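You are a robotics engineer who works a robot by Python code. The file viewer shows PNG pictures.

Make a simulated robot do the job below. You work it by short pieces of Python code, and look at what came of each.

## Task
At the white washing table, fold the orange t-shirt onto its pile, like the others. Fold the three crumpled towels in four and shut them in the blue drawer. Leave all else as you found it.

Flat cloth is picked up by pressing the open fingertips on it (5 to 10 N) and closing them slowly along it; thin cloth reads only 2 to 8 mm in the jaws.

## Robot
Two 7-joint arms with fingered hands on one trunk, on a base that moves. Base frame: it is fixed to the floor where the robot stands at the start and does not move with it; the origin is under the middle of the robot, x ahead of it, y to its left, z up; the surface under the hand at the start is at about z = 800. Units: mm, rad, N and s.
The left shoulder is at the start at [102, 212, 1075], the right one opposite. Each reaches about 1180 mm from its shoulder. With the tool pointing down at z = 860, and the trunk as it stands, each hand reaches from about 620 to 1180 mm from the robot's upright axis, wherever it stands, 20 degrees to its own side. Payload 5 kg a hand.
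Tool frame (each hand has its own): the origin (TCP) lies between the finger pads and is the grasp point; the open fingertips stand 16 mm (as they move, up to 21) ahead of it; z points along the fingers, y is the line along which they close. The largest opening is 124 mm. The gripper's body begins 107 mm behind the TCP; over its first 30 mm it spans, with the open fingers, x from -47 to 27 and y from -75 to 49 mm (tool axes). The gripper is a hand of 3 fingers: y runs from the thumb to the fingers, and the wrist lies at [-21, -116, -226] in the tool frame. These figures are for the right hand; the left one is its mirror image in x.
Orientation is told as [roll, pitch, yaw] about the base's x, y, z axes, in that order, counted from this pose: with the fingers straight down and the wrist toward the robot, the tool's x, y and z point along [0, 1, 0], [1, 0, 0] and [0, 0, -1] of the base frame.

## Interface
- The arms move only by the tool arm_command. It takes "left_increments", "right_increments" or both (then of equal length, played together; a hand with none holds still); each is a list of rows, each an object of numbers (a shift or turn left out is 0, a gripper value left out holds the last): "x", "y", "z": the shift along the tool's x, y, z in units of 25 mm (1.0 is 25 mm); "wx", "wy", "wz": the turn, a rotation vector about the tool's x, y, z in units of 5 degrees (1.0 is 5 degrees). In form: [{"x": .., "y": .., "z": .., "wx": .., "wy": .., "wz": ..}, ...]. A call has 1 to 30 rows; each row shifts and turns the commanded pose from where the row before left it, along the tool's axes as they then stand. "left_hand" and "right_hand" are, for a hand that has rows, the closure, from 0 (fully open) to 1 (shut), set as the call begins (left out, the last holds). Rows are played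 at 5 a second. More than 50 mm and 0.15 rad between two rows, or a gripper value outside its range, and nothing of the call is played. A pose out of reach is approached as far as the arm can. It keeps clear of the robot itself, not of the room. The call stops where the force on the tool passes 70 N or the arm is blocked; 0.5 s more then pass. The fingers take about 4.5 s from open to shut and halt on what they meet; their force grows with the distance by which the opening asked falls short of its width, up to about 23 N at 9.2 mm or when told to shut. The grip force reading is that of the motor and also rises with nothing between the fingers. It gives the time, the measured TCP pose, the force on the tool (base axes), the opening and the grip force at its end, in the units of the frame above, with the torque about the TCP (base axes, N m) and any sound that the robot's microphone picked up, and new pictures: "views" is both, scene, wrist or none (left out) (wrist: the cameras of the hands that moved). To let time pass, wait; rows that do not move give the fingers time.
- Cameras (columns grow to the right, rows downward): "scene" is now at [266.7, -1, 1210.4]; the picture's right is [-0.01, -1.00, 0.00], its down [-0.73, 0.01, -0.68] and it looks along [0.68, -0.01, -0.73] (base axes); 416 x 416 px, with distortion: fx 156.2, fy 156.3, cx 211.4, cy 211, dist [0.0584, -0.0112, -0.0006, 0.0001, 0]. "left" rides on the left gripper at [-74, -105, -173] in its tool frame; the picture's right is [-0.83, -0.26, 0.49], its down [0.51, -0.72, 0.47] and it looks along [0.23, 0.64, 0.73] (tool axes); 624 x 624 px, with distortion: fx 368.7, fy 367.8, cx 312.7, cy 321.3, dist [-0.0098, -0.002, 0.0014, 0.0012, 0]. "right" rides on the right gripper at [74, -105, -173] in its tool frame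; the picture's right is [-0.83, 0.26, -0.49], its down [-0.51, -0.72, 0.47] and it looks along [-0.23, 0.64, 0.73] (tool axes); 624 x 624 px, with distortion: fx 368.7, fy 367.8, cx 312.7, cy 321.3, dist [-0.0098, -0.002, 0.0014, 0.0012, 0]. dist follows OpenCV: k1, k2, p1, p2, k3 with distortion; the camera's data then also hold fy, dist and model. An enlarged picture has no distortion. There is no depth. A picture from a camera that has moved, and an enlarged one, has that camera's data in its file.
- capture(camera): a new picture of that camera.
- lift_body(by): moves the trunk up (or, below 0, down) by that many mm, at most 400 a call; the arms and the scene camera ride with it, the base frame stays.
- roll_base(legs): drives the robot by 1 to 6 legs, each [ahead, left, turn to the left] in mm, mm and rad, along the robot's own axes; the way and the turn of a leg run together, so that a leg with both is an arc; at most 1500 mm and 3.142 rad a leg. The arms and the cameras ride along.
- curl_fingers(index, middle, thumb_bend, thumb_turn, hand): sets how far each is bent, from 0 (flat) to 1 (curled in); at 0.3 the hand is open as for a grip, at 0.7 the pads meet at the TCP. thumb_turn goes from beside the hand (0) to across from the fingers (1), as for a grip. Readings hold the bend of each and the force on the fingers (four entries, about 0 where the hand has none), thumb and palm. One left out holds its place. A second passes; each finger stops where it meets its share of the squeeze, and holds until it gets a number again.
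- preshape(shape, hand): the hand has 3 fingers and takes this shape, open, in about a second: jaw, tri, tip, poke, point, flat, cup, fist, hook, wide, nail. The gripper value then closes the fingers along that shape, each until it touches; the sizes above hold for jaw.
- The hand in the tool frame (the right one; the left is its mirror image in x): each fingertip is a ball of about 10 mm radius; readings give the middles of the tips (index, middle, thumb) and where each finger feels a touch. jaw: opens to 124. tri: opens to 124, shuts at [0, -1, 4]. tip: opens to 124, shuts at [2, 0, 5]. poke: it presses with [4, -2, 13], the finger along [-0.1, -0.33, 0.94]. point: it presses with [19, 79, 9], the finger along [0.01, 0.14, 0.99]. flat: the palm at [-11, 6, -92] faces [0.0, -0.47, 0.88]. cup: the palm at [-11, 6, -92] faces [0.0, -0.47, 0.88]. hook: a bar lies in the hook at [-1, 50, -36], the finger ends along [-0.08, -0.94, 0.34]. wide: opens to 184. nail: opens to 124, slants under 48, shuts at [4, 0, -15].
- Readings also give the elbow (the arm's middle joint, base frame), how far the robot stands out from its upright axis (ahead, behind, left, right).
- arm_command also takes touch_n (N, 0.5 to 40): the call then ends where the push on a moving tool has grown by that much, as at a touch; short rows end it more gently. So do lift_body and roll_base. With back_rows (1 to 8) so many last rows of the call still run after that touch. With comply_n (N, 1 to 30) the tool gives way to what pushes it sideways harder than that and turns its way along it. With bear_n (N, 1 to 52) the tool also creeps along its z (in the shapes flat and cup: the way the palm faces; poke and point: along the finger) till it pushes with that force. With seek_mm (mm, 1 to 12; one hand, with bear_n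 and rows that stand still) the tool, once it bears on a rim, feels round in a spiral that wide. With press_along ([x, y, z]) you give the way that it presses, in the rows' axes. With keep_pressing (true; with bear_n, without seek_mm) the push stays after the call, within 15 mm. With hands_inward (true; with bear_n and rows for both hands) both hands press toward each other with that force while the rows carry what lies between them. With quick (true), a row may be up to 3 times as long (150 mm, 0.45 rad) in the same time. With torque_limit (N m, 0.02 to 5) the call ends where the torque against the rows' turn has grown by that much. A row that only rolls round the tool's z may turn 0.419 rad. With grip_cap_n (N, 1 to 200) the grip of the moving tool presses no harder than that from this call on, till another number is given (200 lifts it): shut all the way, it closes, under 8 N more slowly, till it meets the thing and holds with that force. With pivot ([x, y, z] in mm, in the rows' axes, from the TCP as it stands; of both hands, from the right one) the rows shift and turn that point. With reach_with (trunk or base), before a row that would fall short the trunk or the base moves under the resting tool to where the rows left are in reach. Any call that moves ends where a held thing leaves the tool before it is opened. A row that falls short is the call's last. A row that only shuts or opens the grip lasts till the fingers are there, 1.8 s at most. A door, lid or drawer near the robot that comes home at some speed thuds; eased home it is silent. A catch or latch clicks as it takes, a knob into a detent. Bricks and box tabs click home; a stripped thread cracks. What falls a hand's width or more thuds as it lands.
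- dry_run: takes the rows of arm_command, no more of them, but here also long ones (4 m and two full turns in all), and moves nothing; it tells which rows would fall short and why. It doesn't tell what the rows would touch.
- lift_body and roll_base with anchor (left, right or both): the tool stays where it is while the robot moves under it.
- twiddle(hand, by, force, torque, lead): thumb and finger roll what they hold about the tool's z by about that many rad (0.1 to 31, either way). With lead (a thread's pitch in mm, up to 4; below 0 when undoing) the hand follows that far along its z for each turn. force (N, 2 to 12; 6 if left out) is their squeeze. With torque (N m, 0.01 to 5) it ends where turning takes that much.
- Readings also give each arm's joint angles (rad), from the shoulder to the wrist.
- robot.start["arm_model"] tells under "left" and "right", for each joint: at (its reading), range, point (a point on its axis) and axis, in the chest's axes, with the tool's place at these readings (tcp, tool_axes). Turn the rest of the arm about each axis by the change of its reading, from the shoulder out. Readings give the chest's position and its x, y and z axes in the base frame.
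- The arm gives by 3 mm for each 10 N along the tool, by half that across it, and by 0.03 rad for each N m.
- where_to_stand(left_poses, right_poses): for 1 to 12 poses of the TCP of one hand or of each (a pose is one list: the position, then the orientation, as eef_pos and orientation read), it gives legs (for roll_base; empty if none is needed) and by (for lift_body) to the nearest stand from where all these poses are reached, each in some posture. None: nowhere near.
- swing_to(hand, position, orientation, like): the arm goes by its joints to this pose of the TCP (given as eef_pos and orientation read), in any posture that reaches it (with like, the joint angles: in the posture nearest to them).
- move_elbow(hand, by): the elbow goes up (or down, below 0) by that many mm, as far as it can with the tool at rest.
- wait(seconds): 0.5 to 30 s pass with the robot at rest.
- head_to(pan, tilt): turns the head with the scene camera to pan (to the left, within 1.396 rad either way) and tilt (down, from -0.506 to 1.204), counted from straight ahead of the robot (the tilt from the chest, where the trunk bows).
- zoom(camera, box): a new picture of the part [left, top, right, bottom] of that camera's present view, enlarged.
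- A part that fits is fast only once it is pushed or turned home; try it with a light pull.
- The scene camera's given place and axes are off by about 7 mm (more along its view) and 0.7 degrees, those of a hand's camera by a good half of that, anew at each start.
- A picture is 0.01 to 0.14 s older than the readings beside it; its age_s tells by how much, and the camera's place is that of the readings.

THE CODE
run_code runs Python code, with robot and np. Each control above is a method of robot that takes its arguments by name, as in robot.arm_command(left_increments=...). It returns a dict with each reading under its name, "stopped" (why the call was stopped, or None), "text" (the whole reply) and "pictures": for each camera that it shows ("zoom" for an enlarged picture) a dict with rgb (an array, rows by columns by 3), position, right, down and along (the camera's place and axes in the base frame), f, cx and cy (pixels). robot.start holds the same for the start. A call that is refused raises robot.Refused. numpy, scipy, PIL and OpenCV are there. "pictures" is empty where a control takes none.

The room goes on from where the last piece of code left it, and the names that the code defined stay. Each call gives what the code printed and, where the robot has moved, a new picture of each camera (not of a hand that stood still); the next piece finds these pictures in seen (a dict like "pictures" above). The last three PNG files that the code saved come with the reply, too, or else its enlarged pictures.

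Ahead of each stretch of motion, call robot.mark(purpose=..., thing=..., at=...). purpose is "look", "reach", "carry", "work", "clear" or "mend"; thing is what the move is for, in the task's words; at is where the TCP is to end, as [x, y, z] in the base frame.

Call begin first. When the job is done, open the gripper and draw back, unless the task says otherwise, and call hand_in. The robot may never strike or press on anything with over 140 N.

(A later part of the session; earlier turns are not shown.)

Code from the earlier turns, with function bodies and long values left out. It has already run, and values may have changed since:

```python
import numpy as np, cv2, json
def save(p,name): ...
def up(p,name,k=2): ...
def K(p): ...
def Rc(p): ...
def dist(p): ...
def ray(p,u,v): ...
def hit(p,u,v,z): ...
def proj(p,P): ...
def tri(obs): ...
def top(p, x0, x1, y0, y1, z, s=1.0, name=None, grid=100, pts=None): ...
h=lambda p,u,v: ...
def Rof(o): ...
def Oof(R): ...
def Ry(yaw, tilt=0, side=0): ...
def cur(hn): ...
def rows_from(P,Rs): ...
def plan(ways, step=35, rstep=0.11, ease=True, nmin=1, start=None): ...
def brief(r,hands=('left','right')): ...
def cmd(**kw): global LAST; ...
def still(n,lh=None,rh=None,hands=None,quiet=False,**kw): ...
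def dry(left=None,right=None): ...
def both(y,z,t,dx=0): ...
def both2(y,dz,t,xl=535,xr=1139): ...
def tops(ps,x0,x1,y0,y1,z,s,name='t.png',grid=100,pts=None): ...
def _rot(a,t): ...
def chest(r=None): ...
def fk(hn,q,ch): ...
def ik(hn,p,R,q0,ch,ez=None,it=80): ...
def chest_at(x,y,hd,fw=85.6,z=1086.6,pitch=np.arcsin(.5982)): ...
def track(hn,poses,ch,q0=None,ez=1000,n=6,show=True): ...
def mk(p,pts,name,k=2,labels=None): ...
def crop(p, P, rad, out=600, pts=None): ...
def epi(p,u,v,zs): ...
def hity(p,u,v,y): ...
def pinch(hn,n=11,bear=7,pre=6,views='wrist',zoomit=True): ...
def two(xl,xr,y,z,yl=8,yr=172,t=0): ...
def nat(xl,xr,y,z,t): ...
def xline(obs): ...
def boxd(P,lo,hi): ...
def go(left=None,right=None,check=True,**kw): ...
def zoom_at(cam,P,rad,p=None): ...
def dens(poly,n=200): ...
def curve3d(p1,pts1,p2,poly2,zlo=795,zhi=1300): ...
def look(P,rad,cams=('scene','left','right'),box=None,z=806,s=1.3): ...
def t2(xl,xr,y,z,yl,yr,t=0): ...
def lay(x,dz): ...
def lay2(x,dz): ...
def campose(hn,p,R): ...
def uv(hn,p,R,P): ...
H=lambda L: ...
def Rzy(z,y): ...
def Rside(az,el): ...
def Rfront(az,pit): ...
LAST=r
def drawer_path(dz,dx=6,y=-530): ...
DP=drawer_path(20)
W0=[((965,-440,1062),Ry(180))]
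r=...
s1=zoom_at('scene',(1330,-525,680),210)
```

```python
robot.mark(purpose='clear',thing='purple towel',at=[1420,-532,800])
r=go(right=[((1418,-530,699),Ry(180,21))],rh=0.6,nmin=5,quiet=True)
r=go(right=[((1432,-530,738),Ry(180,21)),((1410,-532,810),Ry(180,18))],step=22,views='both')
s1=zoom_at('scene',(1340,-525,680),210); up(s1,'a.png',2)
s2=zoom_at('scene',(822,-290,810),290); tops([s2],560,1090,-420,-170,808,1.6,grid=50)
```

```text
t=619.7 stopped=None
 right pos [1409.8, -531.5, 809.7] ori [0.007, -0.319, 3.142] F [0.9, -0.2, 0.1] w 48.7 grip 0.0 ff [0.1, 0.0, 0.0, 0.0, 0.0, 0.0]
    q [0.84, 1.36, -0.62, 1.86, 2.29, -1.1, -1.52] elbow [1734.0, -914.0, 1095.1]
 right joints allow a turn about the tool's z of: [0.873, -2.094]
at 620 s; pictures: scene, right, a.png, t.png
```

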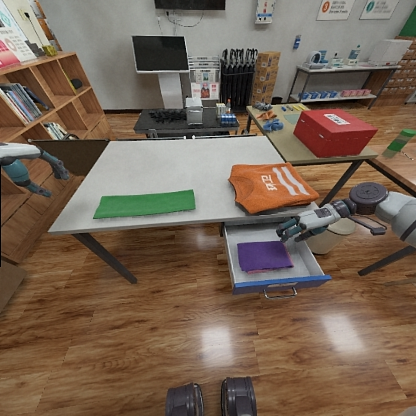

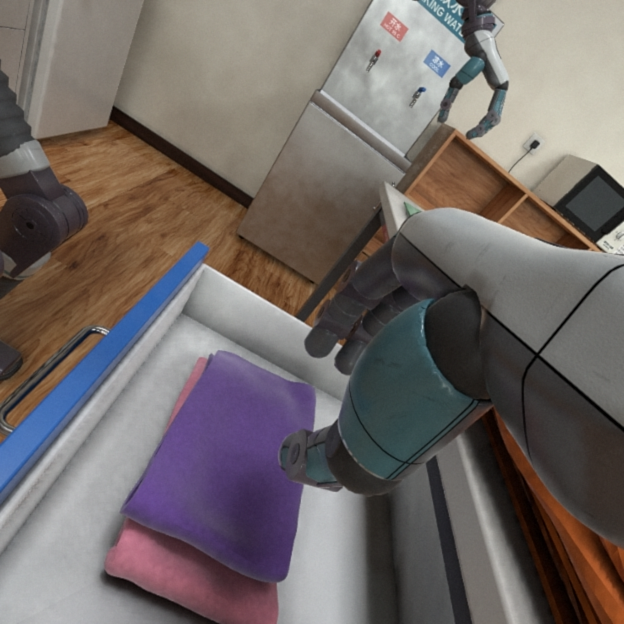

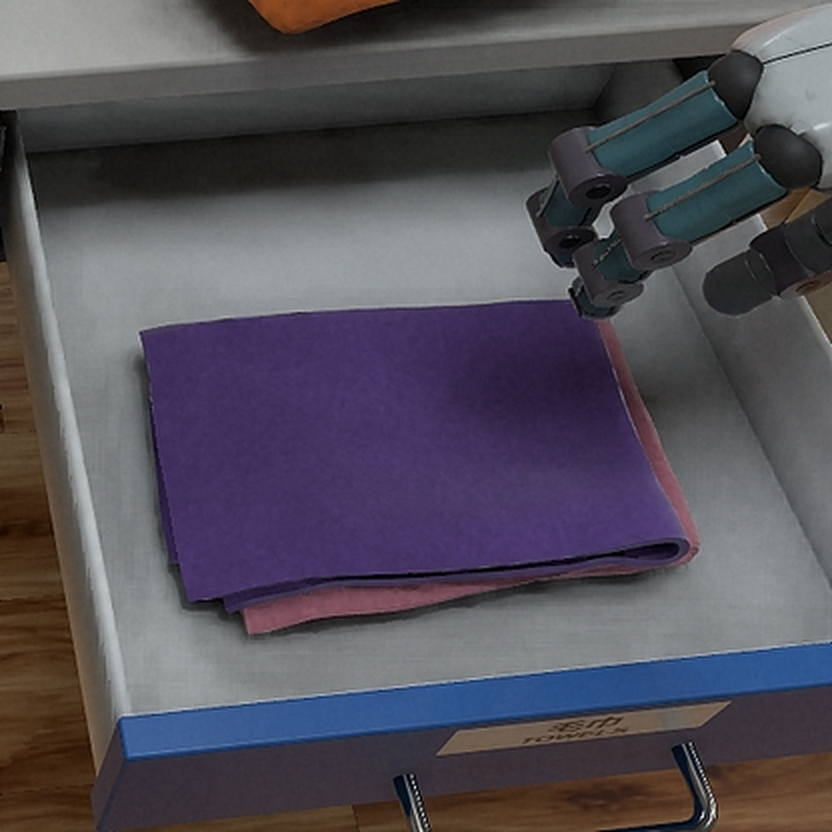

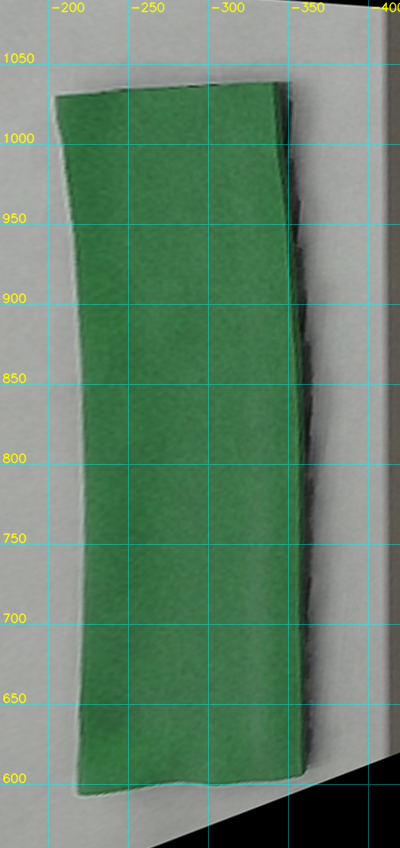

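```python
pr=seen['right']
print('purple fold near',tri([h(s1,683,545),(pr,125,510)]),'left near',tri([h(s1,187,598),(pr,220,352)]),'pink left near',tri([h(s1,247,632),(pr,200,358)]),'panel',tri([h(s1,121,718),(pr,208,247)]))
W=[((1250,-525,900),Ry(180,10)),((1020,-440,935),Ry(180,2)),((840,-305,900),Ry(180)),((820,-289,850),Ry(180))]
track('right',W+[((820,-289,818),Ry(180))],chest(),ez=1080)
robot.mark(purpose='reach',thing='green towel',at=[820,-289,818])
r=go(right=W,rh=0.54,step=36,views='both')
pr=robot.capture(camera='right')['pictures']['right']; s2=zoom_at('scene',(822,-290,810),290); tops([s2,pr],560,1090,-420,-170,808,1.6,grid=50)
```

```text
purple fold near (array([1440.01313983, -589.41757591,  669.07618935]), array([0.1, 0.1])) left near (array([1224.94321042, -579.15160396,  637.32992287]), array([1.5, 1.5])) pink left near (array([1248.42472655, -596.06002535,  636.0409033 ]), array([1.5, 1.5])) panel (array([1171.31178239, -652.51797887,  722.48944602]), array([0.3, 0.3]))
  right [1250 -525  900] err 0/0 [ 1.32  1.21 -0.91  2.14  1.92 -1.05 -0.87] elb [1708. -824. 1080.] wr [1403. -504. 1102.]
  right [1020 -440  935] err 0/0 [ 1.76  0.67 -1.25  1.94  1.6  -1.12 -0.39] elb [1540. -602. 1080.] wr [1143. -419. 1156.]
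  right [ 840 -305  900] err 0/0 [ 1.82  0.19 -1.31  1.33  1.57 -1.13 -0.54] elb [1328. -520. 1080.] wr [ 956. -284. 1125.]
  right [ 820 -289  850] err 0/0 [ 1.83  0.14 -1.42  1.21  1.64 -1.03 -0.62] elb [1301. -518. 1080.] wr [ 936. -268. 1075.]
  right [ 820 -289  818] err 0/0 [ 1.83  0.14 -1.5   1.18  1.69 -0.96 -0.65] elb [1300. -518. 1080.] wr [ 936. -268. 1043.]
t=624.8 stopped=None
 right pos [819.9, -289.1, 849.2] ori [-0.002, 0.002, -3.14] F [0.3, -0.8, 0.0] w 55.0 grip 0.0 ff [0.1, 0.1, 0.0, 0.0, 0.0, 0.1]
    q [1.64, 0.08, -1.1, 1.21, 1.36, -1.24, -0.64] elbow [1276.0, -543.0, 1006.9]
 right joints allow a turn about the tool's z of: [3.316, -1.222]
at 625 s; pictures: scene, right, t.png
```

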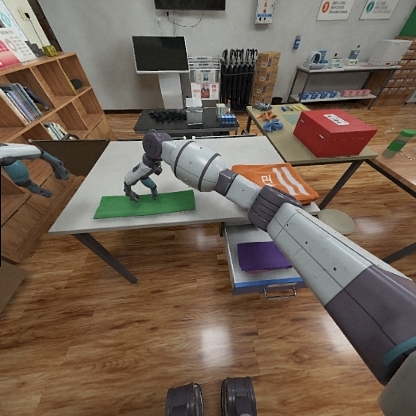

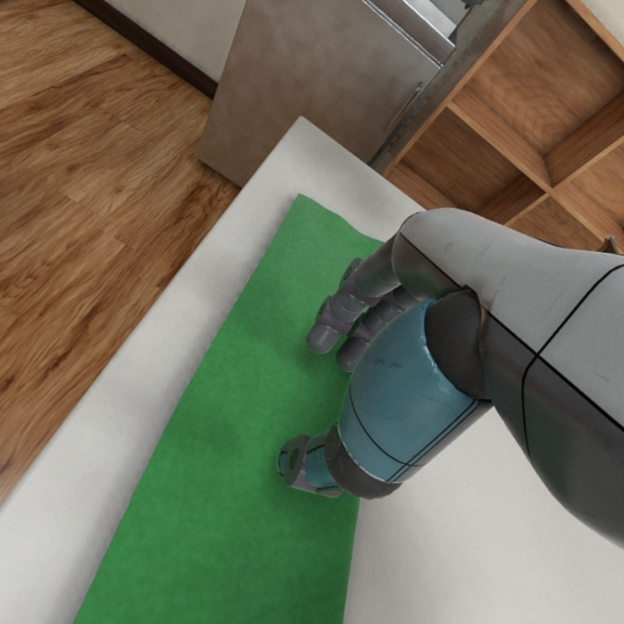

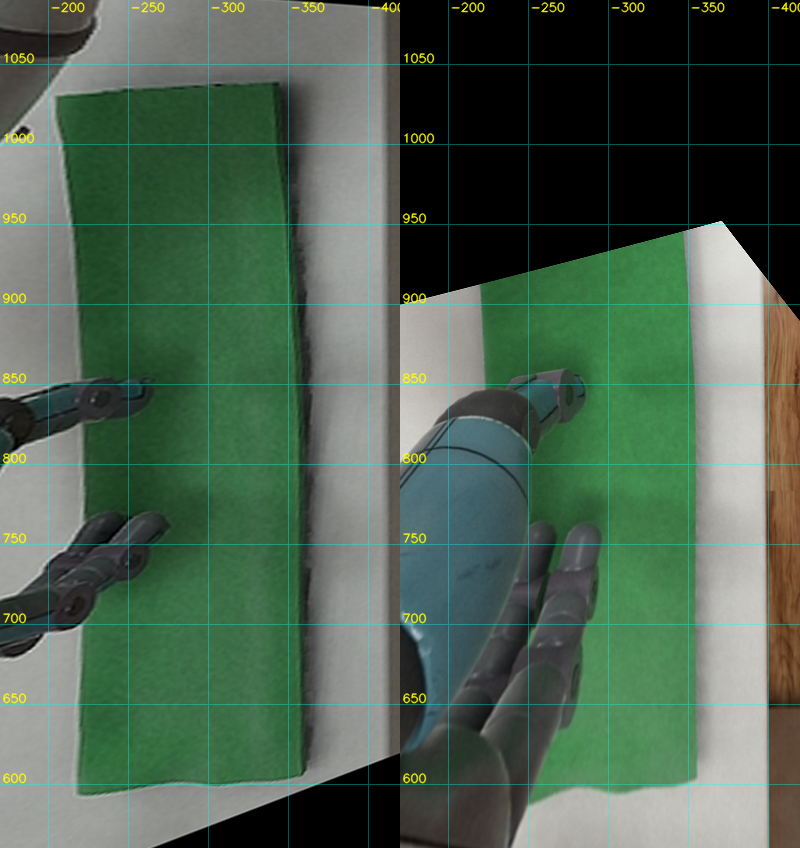

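```python
r=go(right=[((818,-290,823),Ry(180))],step=14,quiet=True)
r=pinch('right',bear=8)
robot.mark(purpose='work',thing='green towel',at=[860,-330,1055])
r=go(right=[((818,-290,955),Ry(180)),((828,-298,1030),Ry(180)),((860,-330,1056),Ry(180))],step=24,views='both')
s1=zoom_at('scene',(860,-330,950),160); up(s1,'a.png',2)
```

```text
t=627.2 stopped=None
 right pos [817.9, -290.2, 817.7] ori [-0.003, -0.002, -3.138] F [1.1, -1.4, 7.1] w 56.5 grip 0.2 ff [0.0, 0.0, 0.0, 0.0, 0.0, 0.1]
    q [1.62, 0.08, -1.12, 1.18, 1.36, -1.2, -0.67] elbow [1274.2, -547.9, 995.0]
 right joints allow a turn about the tool's z of: [2.443, -1.047]
t=632.2 stopped=None
 right pos [817.8, -290.2, 817.4] ori [-0.002, 0.002, -3.138] F [0.9, -2.1, 7.7] w 4.4 grip 23.4 ff [0.1, 0.0, 0.0, 0.1, 0.1, 0.0]
    q [1.62, 0.08, -1.12, 1.18, 1.36, -1.2, -0.67] elbow [1273.0, -548.0, 995.0]
 right joints allow a turn about the tool's z of: [2.443, -1.047]
t=635.5 stopped=None
 right pos [860.6, -328.8, 1051.2] ori [0.005, 0.0, 3.135] F [-0.2, -0.7, -0.9] w 4.2 grip 22.8 ff [0.1, 0.0, 0.1, 0.0, 0.0, 0.1]
    q [1.82, 0.17, -1.0, 1.44, 1.47, -1.45, -0.41] elbow [1319.9, -515.9, 1091.0]
 right joints allow a turn about the tool's z of: [3.665, -2.269]
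at 636 s; pictures: scene, right, p_right.png, a.png
```

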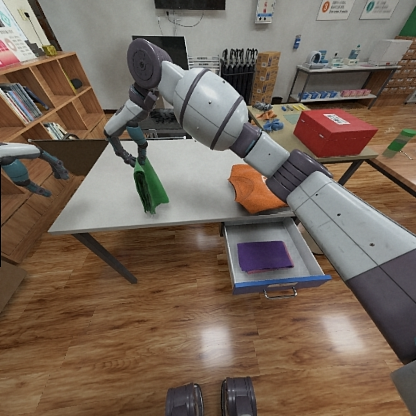

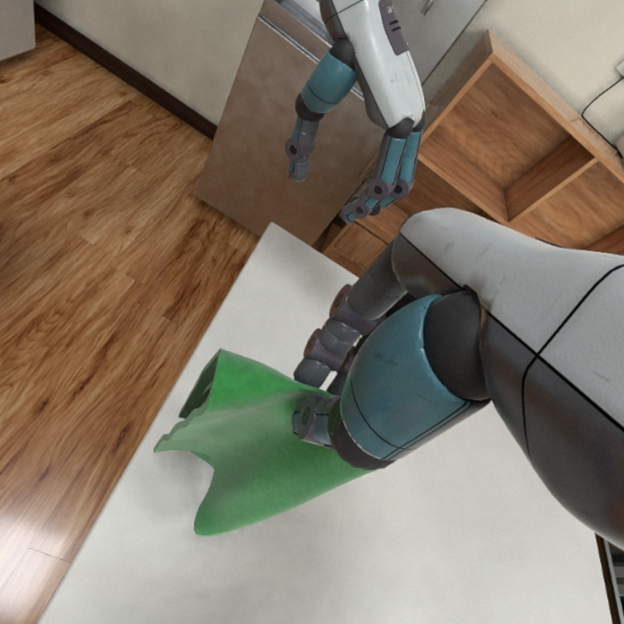

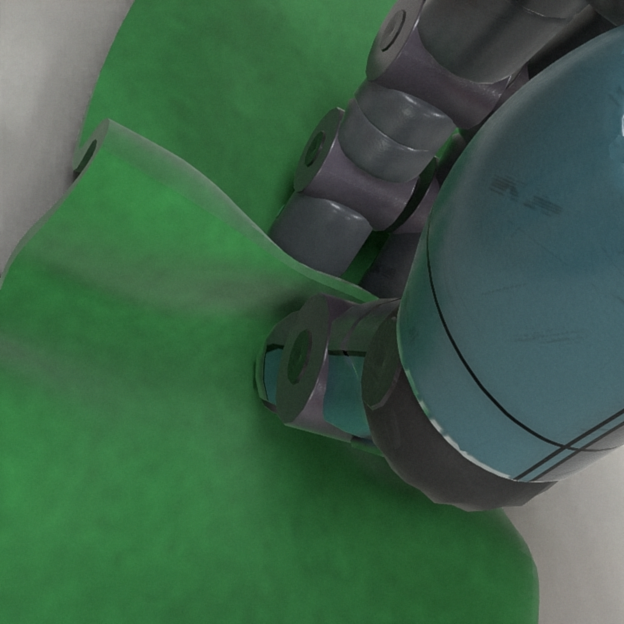

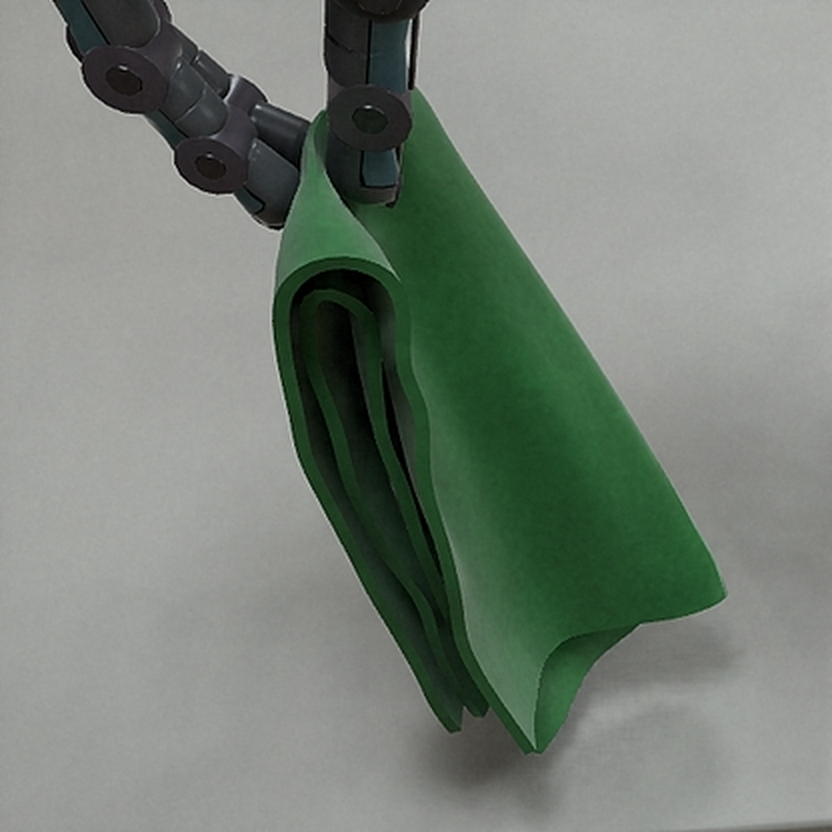

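```python
W=[((960,-450,1056),Ry(180)),((1045,-520,1030),Ry(180)),((1140,-530,935),Ry(180,10)),((1245,-530,858),Ry(180,18)),((1330,-530,812),Ry(180,21)),((1380,-530,775),Ry(180,21))]
robot.mark(purpose='carry',thing='green towel',at=[1424,-530,714])
r=go(right=W,step=22,views='both')
s1=zoom_at('scene',(1320,-525,700),220); up(s1,'a.png',2)
```

```text
t=645.0 stopped=None
 right pos [1379.1, -529.2, 773.6] ori [0.0, -0.37, 3.138] F [0.3, -0.2, -0.3] w 4.0 grip 22.3 ff [0.0, 0.0, 0.1, 0.0, 0.0, 0.0]
    q [0.72, 1.24, -0.5, 1.84, 2.21, -1.11, -1.5] elbow [1716.7, -915.1, 1037.0]
 right joints allow a turn about the tool's z of: [0.873, -2.094]
at 645 s; pictures: scene, right, a.png
```

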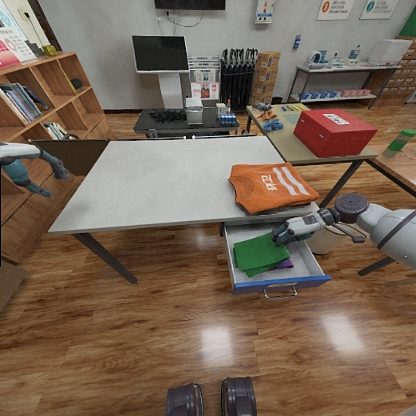

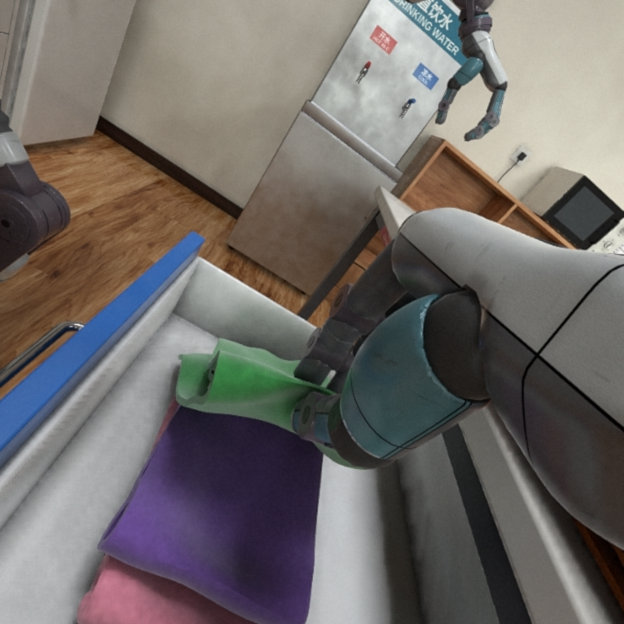

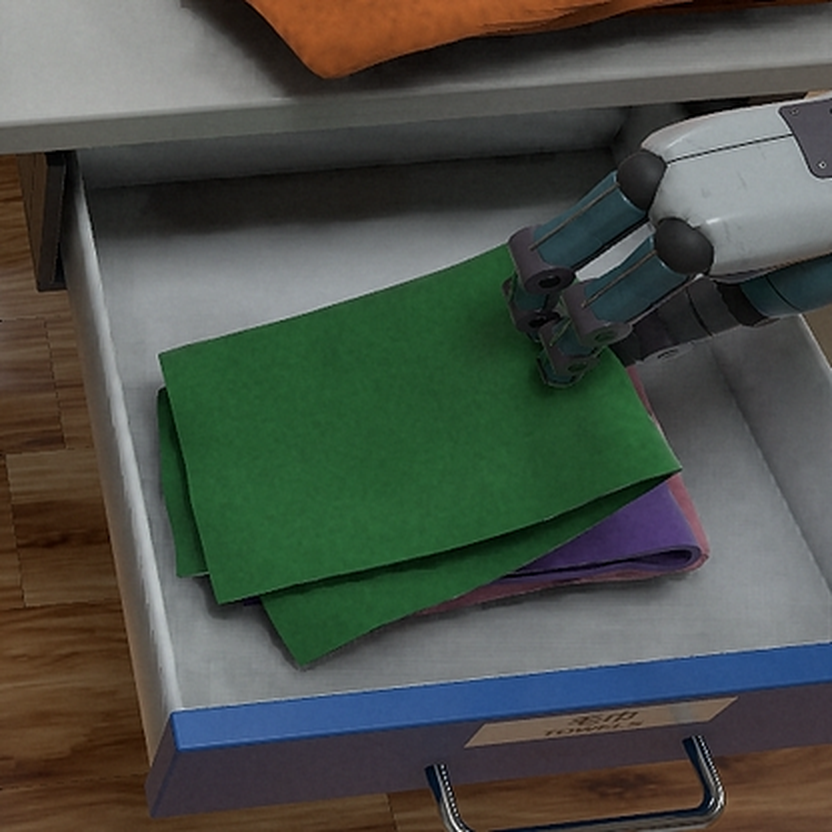

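```python
pr=seen['right']
zr=robot.zoom(camera='right',box=[140,300,340,500])['pictures']['zoom']; up(zr,'a.png',2)
s2=zoom_at('scene',(1300,-570,690),130); up(s2,'b.png',2)
tops([s1],1170,1500,-680,-420,655,2.4,grid=20)
```

```text
at 645 s; pictures: a.png, b.png, t.png
```

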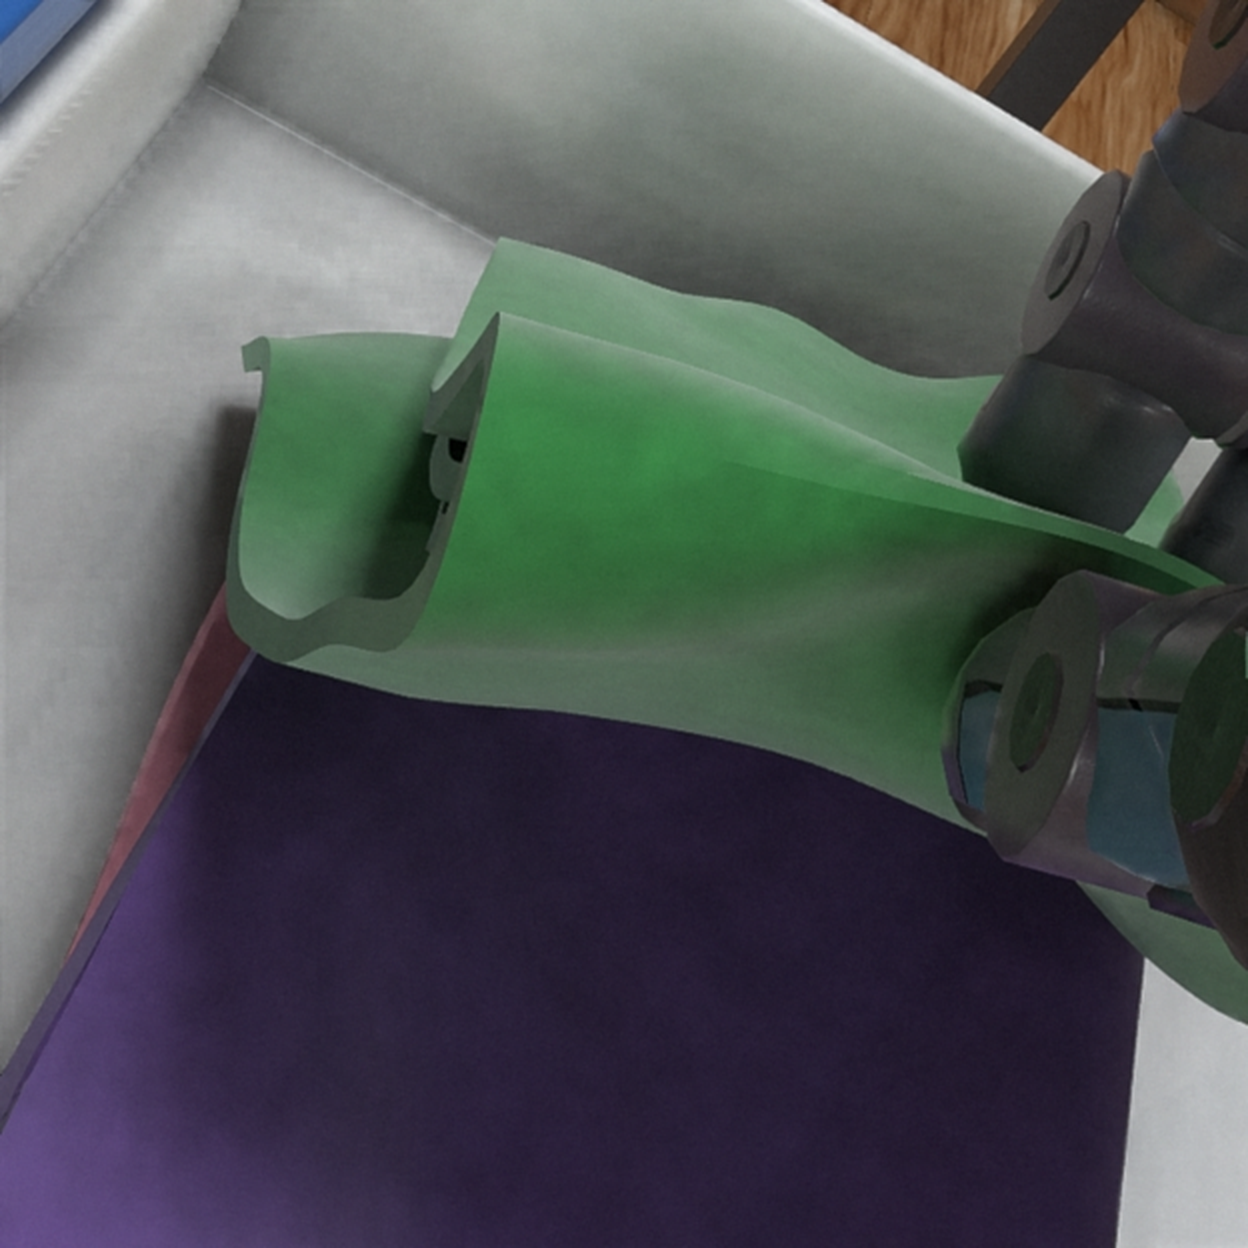

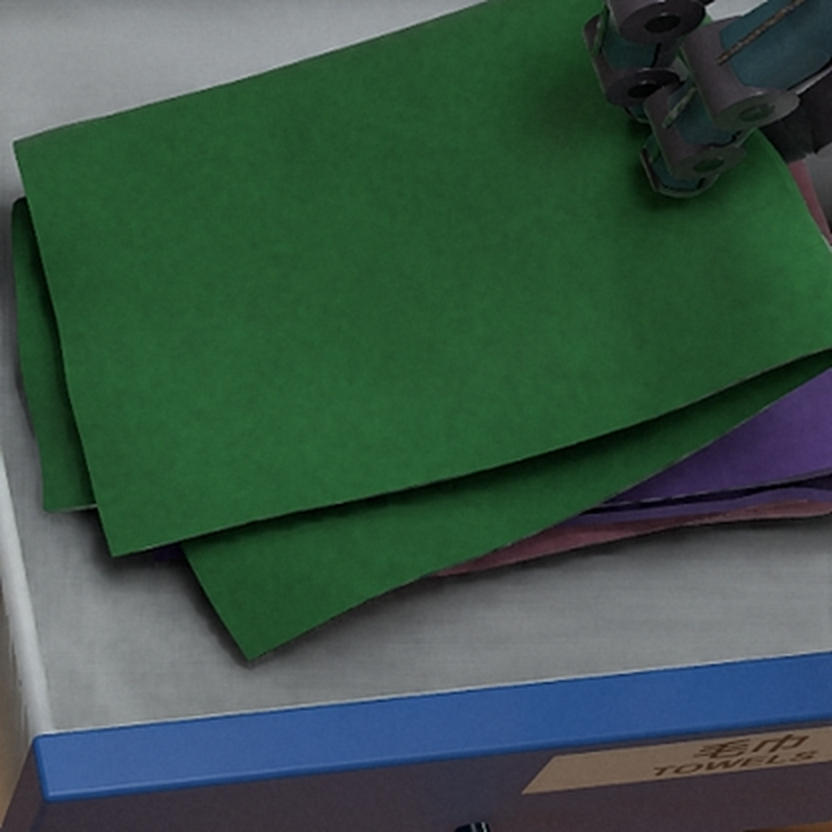

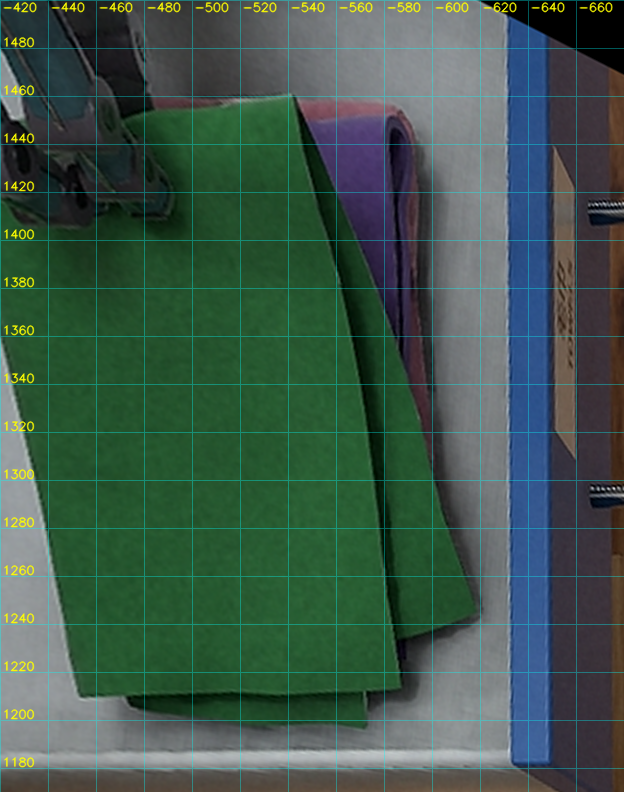

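```python
r=go(right=[((1410,-535,742),Ry(180,21)),((1430,-538,716),Ry(180,21))],step=14,views='both')
s1=zoom_at('scene',(1335,-530,690),200); up(s1,'a.png',2)
tops([s1],1170,1500,-680,-420,660,2.4,grid=20)
```

```text
t=647.2 stopped=None
 right pos [1430.4, -537.5, 715.9] ori [0.0, -0.361, -3.135] F [0.1, 0.0, 0.1] w 4.0 grip 23.4 ff [0.1, 0.0, 0.1, 0.0, 0.0, 0.1]
    q [0.65, 1.22, -0.49, 1.7, 2.23, -1.17, -1.66] elbow [1713.1, -925.1, 1023.0]
 right joints allow a turn about the tool's z of: [1.047, -1.92]
at 648 s; pictures: scene, right, a.png, t.png
```

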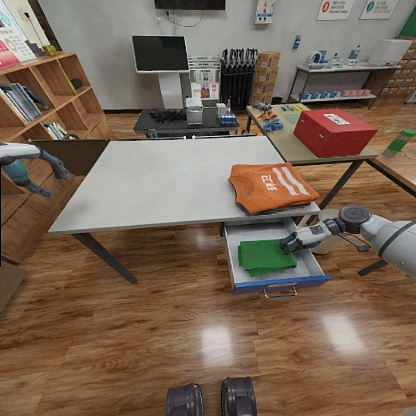

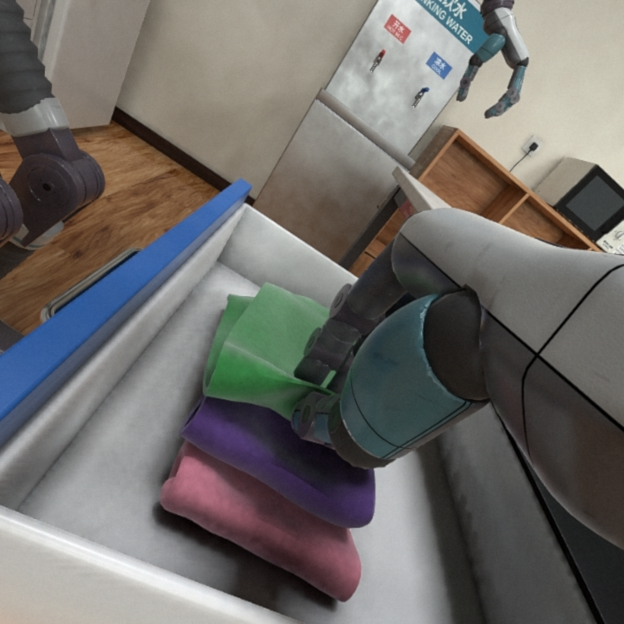

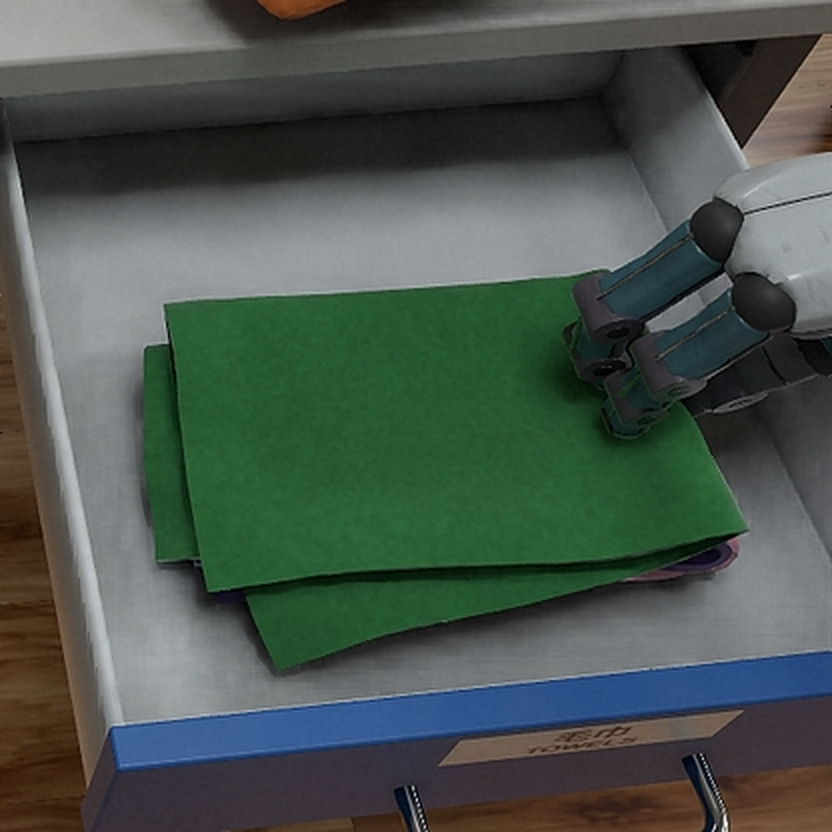

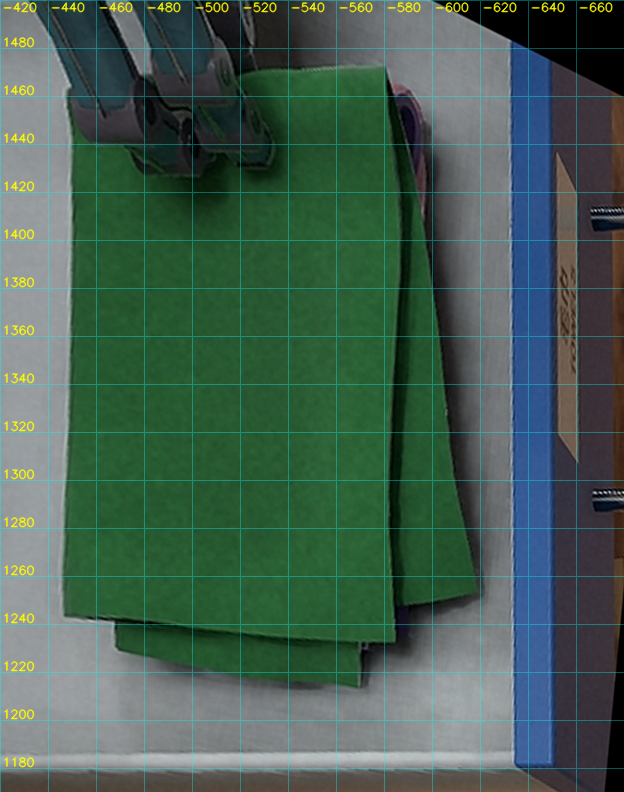

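```python
print(cur('right'), cur('left'))
import inspect
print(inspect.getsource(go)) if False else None
print(LAST['text'][:1500])
r=robot.capture(camera='scene'); p=r['pictures']['scene']; up(p,'a.png',2)
r=robot.capture(camera='right'); p2=r['pictures']['right']; up(p2,'b.png',1.5)
```

```text
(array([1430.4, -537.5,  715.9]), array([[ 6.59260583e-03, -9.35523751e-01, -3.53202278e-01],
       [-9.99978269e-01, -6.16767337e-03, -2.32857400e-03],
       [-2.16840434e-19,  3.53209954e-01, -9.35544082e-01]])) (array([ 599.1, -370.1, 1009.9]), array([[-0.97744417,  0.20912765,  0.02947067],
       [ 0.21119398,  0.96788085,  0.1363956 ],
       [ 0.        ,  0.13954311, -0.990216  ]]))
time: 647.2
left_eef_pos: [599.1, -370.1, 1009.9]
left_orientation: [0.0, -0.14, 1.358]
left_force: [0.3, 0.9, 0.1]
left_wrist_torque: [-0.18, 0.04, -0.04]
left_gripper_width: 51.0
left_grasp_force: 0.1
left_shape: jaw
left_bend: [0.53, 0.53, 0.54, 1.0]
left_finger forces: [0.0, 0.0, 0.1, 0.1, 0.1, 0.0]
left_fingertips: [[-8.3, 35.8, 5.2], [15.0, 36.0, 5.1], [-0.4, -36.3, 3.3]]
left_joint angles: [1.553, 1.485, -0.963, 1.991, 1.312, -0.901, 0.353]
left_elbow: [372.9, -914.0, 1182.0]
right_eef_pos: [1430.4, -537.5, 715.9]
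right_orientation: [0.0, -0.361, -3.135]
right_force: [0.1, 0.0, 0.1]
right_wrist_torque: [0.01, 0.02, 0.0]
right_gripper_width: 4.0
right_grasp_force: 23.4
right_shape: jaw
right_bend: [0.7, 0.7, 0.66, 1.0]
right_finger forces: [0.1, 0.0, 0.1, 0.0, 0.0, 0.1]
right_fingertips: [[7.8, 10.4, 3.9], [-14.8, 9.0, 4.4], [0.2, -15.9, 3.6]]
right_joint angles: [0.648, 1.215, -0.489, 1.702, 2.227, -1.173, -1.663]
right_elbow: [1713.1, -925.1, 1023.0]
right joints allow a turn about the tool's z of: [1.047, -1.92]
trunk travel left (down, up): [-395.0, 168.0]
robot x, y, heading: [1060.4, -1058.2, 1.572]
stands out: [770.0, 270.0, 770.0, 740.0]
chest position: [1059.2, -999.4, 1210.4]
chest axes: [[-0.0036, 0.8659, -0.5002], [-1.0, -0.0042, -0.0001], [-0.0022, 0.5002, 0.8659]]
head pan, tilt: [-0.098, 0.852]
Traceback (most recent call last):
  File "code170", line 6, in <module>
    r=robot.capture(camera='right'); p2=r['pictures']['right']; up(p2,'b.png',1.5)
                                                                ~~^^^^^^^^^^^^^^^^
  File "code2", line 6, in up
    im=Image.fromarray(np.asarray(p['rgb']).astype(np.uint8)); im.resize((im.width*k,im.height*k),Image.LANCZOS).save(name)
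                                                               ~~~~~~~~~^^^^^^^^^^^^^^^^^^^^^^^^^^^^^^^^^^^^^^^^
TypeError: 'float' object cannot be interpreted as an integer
at 648 s; pictures: a.png
```

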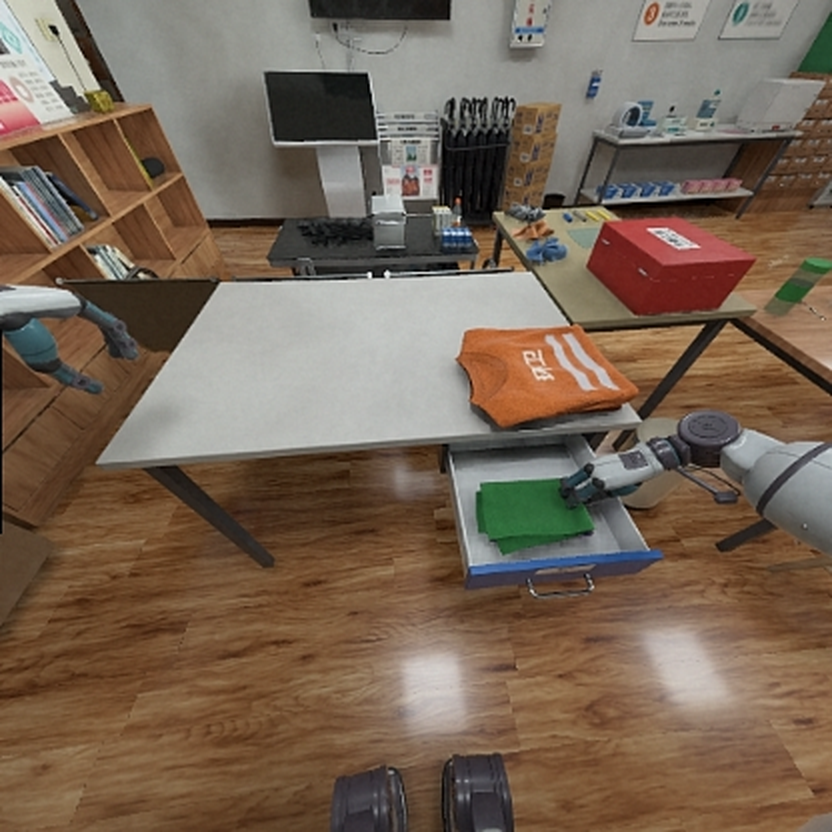

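```python
up(p2,'b.png',1)
z=robot.zoom(camera='scene',box=[220,205,340,325]); pz=z['pictures']['zoom']; up(pz,'c.png',1)
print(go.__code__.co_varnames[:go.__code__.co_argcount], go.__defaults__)
```

```text
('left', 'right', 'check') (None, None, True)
at 648 s; pictures: b.png, c.png
```

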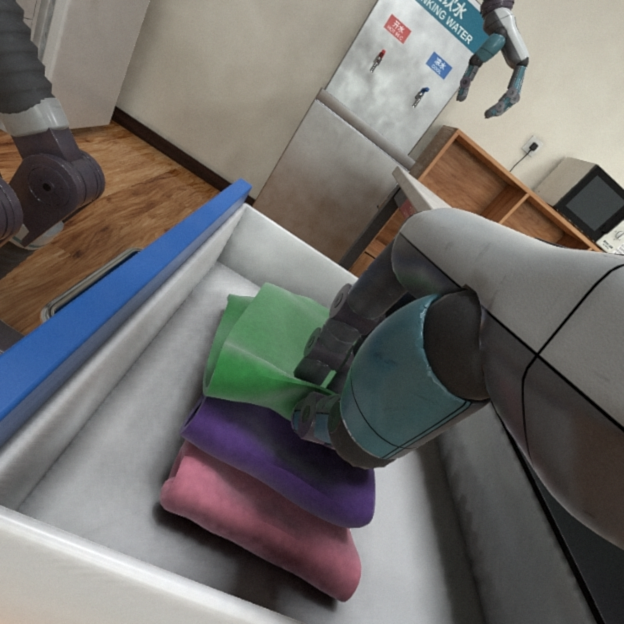

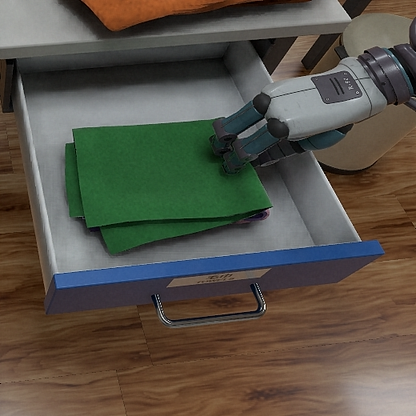

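```python
robot.mark(purpose='clear',thing='green towel',at=[1420,-545,820])
r=go(right=[((1434,-537.5,717),Ry(180,21))],rh=0.58,nmin=5)
brief(r)
r=go(right=[((1444,-538,755),Ry(180,21)),((1425,-545,820),Ry(180,21))],views='both')
brief(r)
z=robot.zoom(camera='scene',box=[220,205,340,325]); pz=z['pictures']['zoom']; up(pz,'c.png',2)
```

```text
t=649.5 stopped=None
 right pos [1433.6, -537.6, 716.7] ori [-0.001, -0.37, 3.14] F [0.8, -0.1, 0.1] w 52.5 grip 0.0 ff [0.1, 0.1, 0.1, 0.0, 0.1, 0.0]
    q [0.64, 1.22, -0.48, 1.7, 2.24, -1.17, -1.67] elbow [1714.0, -927.0, 1024.9]
 right joints allow a turn about the tool's z of: [1.047, -1.92]
t=649.5 stopped=None
 left pos [599.1, -370.1, 1009.8] ori [0.0, -0.14, 1.358] F [0.0, 0.7, -0.1] w 51.0 grip 0.1 ff [0.0, 0.1, 0.0, 0.0, 0.0, 0.0]
    q [1.55, 1.48, -0.96, 1.99, 1.31, -0.9, 0.35] elbow [372.9, -914.0, 1182.0]
 right pos [1433.6, -537.6, 716.7] ori [-0.001, -0.37, 3.14] F [0.8, -0.1, 0.1] w 52.5 grip 0.0 ff [0.1, 0.1, 0.1, 0.0, 0.1, 0.0]
    q [0.64, 1.22, -0.48, 1.7, 2.24, -1.17, -1.67] elbow [1714.0, -927.0, 1024.9]
 right joints allow a turn about the tool's z of: [1.047, -1.92]
t=651.1 stopped=None
 right pos [1425.4, -544.9, 819.6] ori [-0.002, -0.365, 3.14] F [0.7, 0.0, -0.1] w 52.5 grip 0.1 ff [0.1, 0.0, 0.0, 0.0, 0.0, 0.1]
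    q [0.62, 1.38, -0.4, 1.86, 2.35, -1.14, -1.57] elbow [1736.9, -936.0, 1098.0]
 right joints allow a turn about the tool's z of: [2.094, -2.094]
t=651.1 stopped=None
 left pos [599.2, -370.2, 1009.7] ori [0.0, -0.14, 1.358] F [0.0, 0.9, -0.1] w 51.0 grip 0.1 ff [0.0, 0.0, 0.1, 0.0, 0.0, 0.0]
    q [1.56, 1.48, -0.96, 1.99, 1.31, -0.9, 0.35] elbow [372.9, -914.0, 1182.0]
 right pos [1425.4, -544.9, 819.6] ori [-0.002, -0.365, 3.14] F [0.7, 0.0, -0.1] w 52.5 grip 0.1 ff [0.1, 0.0, 0.0, 0.0, 0.0, 0.1]
    q [0.62, 1.38, -0.4, 1.86, 2.35, -1.14, -1.57] elbow [1736.9, -936.0, 1098.0]
 right joints allow a turn about the tool's z of: [2.094, -2.094]
at 651 s; pictures: scene, right, c.png
```

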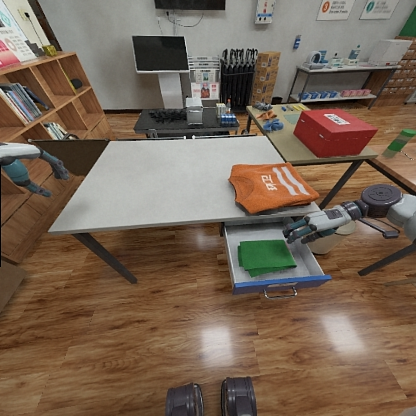

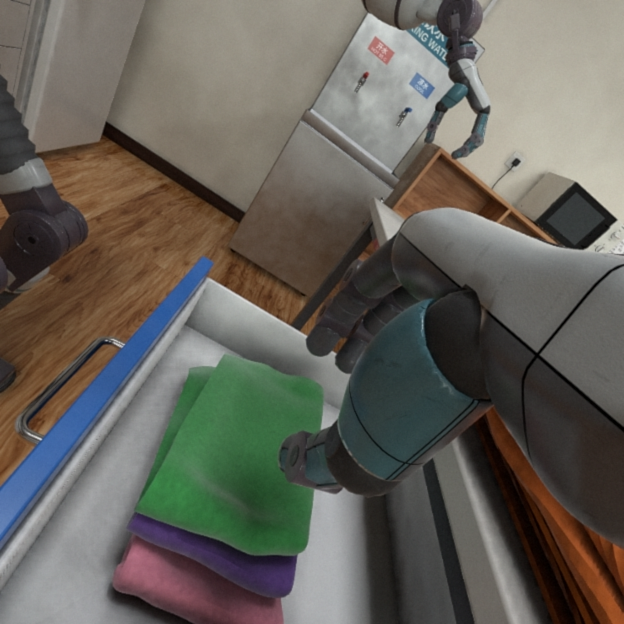

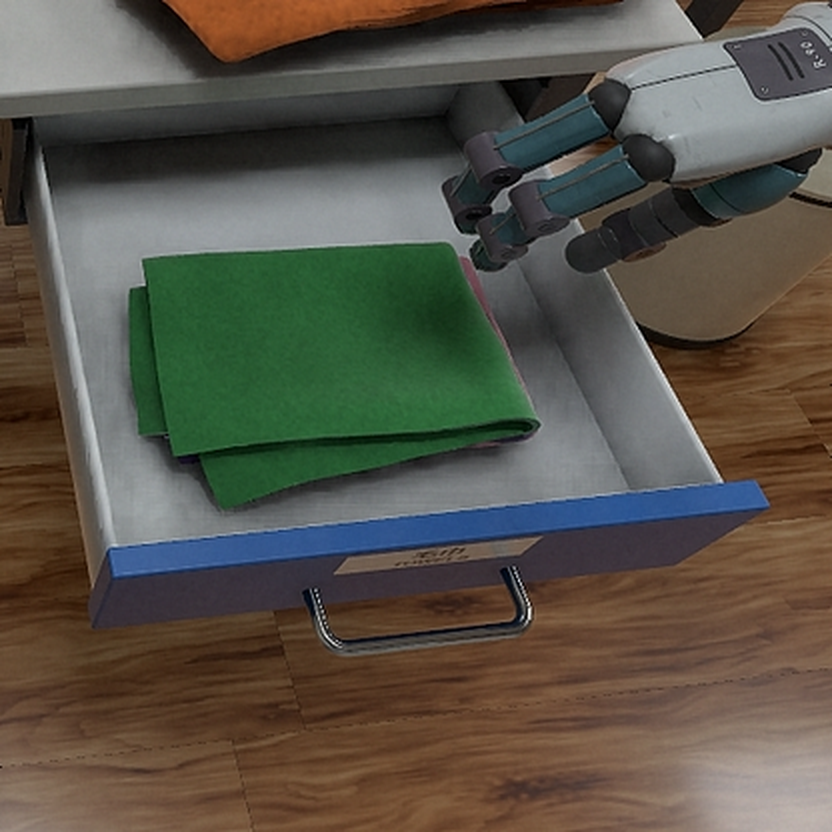

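```python
pr=seen['right']
z=robot.zoom(camera='right',box=[90,330,390,624]); pw=z['pictures']['zoom']; up(pw,'d.png',1)
print(pw['rgb'].shape)
for n,(a,b) in {'nearR':((535,421),(140,508)),'farR':((450,244),(302,550)),'farL':((143,257),(322,386)),'nearL':((173,456),(222,355)),'botL':((222,511),(190,368)),'panelL':((108,548),(208,259))}.items():
    print(n, tri([h(pz,a[0]/2,a[1]/2),h(pr,*b)]))
```

```text
(624, 624, 3)
nearR (array([1325.54789576, -620.39557547,  821.23793687]), array([111.6, 111.6]))
farR (array([1298.36396285, -580.80053596,  828.11207362]), array([113., 113.]))
farL (array([1208.90376717, -616.33845331,  861.4063269 ]), array([123.4, 123.4]))
nearL (array([1220.51181023, -651.14145303,  843.68650798]), array([120.5, 120.5]))
botL (array([1234.1619401 , -655.93834205,  832.96023586]), array([117.9, 117.9]))
panelL (array([1196.9615431 , -680.9153336 ,  862.84118491]), array([117.1, 117.1]))
at 651 s; pictures: d.png
```

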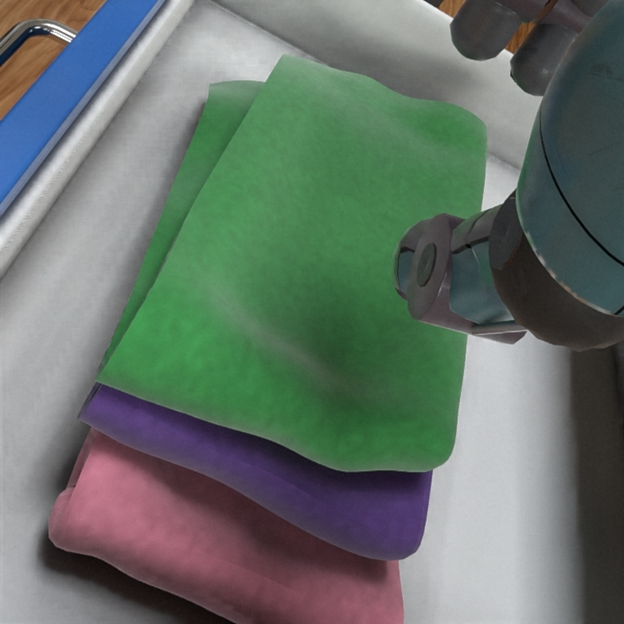

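```python
print({k:(v.shape if hasattr(v,'shape') and k=='rgb' else v) for k,v in pr.items()})
print({k:(v.shape if hasattr(v,'shape') and k=='rgb' else v) for k,v in pz.items()})
print({k:(v.shape if hasattr(v,'shape') and k=='rgb' else v) for k,v in pw.items()})
for n,(a,b) in {'nearR':((535,421),(97,381)),'farR':((450,244),(447,463)),'farL':((143,257),(487,122)),'nearL':((173,456),(283,55)),'botL':((222,511),(210,85))}.items():
    print(n, tri([h(pz,a[0]/2,a[1]/2),h(pw,*b)]))
```

```text
{'position': array([1586. , -618.9,  944.1]), 'right': array([-0.0674,  0.8291,  0.5549]), 'down': array([ 0.5066,  0.5077, -0.6968]), 'along': array([-0.8595,  0.2342, -0.4543]), 'f': 368.7, 'cx': 312.7, 'cy': 321.3, 'fy': 367.8, 'dist': array([-0.0098, -0.002 ,  0.0014,  0.0012,  0.    ]), 'model': 'radial', 'age_s': 0.083, 'rgb': (624, 624, 3)}
{'position': array([1066.7, -830. , 1341.7]), 'right': array([ 0.9956, -0.0939,  0.    ]), 'down': array([-0.0706, -0.7488, -0.659 ]), 'along': array([ 0.0619,  0.6561, -0.7521]), 'f': 555.0, 'cx': -28.1, 'cy': 21.3, 'age_s': 0.084, 'rgb': (416, 416, 3)}
{'position': array([1586. , -618.9,  944.1]), 'right': array([-0.0674,  0.8291,  0.5549]), 'down': array([ 0.5066,  0.5077, -0.6968]), 'along': array([-0.8595,  0.2342, -0.4543]), 'f': 758.6, 'cx': 464.6, 'cy': -12.2, 'age_s': 0.083, 'rgb': (624, 624, 3)}
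nearR (array([1353.30829358, -557.94858371,  724.94571766]), array([102.5, 102.5]))
farR (array([1330.90827796, -493.16126863,  717.20806018]), array([102.8, 102.8]))
farL (array([1228.70469756, -512.94485296,  729.81919651]), array([114.7, 114.7]))
nearL (array([1235.97427884, -565.83306188,  714.73100599]), array([109.2, 109.2]))
botL (array([1251.49403658, -576.6786915 ,  705.85222817]), array([106.7, 106.7]))
at 651 s; pictures: none, as the robot has not moved
```

```python
def ray_(p,u,v):
    d=p['along']+(u-p['cx'])/p['f']*p['right']+(v-p['cy'])/p['f']*p['down']; return np.array(p['position'],float),d/np.linalg.norm(d)
def tri_(rs):
    A=np.zeros((3,3));b=np.zeros(3)
    for o,d in rs:
        M=np.eye(3)-np.outer(d,d);A+=M;b+=M@o
    X=np.linalg.solve(A,b); return X.round(1),[round(float(np.linalg.norm(np.cross(X-o,d))),1) for o,d in rs]
for n,(a,b) in {'nearR':((535,421),(97,381)),'farR':((450,244),(447,463)),'farL':((143,257),(487,122)),'nearL':((173,456),(283,55)),'botL':((222,511),(210,85))}.items():
    print(n, tri_([ray_(pz,a[0]/2,a[1]/2),ray_(pw,*b)]))
print('panelL',tri_([ray_(pz,108/2,548/2),ray_(pr,212,264)]))
z=robot.zoom(camera='scene',box=[205,200,275,270]); up(z['pictures']['zoom'],'c.png',2); pz2=z['pictures']['zoom']
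z=robot.zoom(camera='right',box=[330,324,624,624]); up(z['pictures']['zoom'],'d.png',1); pw2=z['pictures']['zoom']
```

```text
nearR (array([1449.8, -594.7,  683.2]), [1.2, 1.2])
farR (array([1439. , -475.4,  697.6]), [1.6, 1.6])
farL (array([1235.4, -461.5,  688.7]), [1.0, 1.0])
nearL (array([1232.3, -583.6,  656.5]), [0.5, 0.5])
botL (array([1259.7, -611.4,  635. ]), [1.4, 1.4])
panelL (array([1171.3, -651.4,  719.6]), [0.5, 0.5])
at 651 s; pictures: c.png, d.png
```

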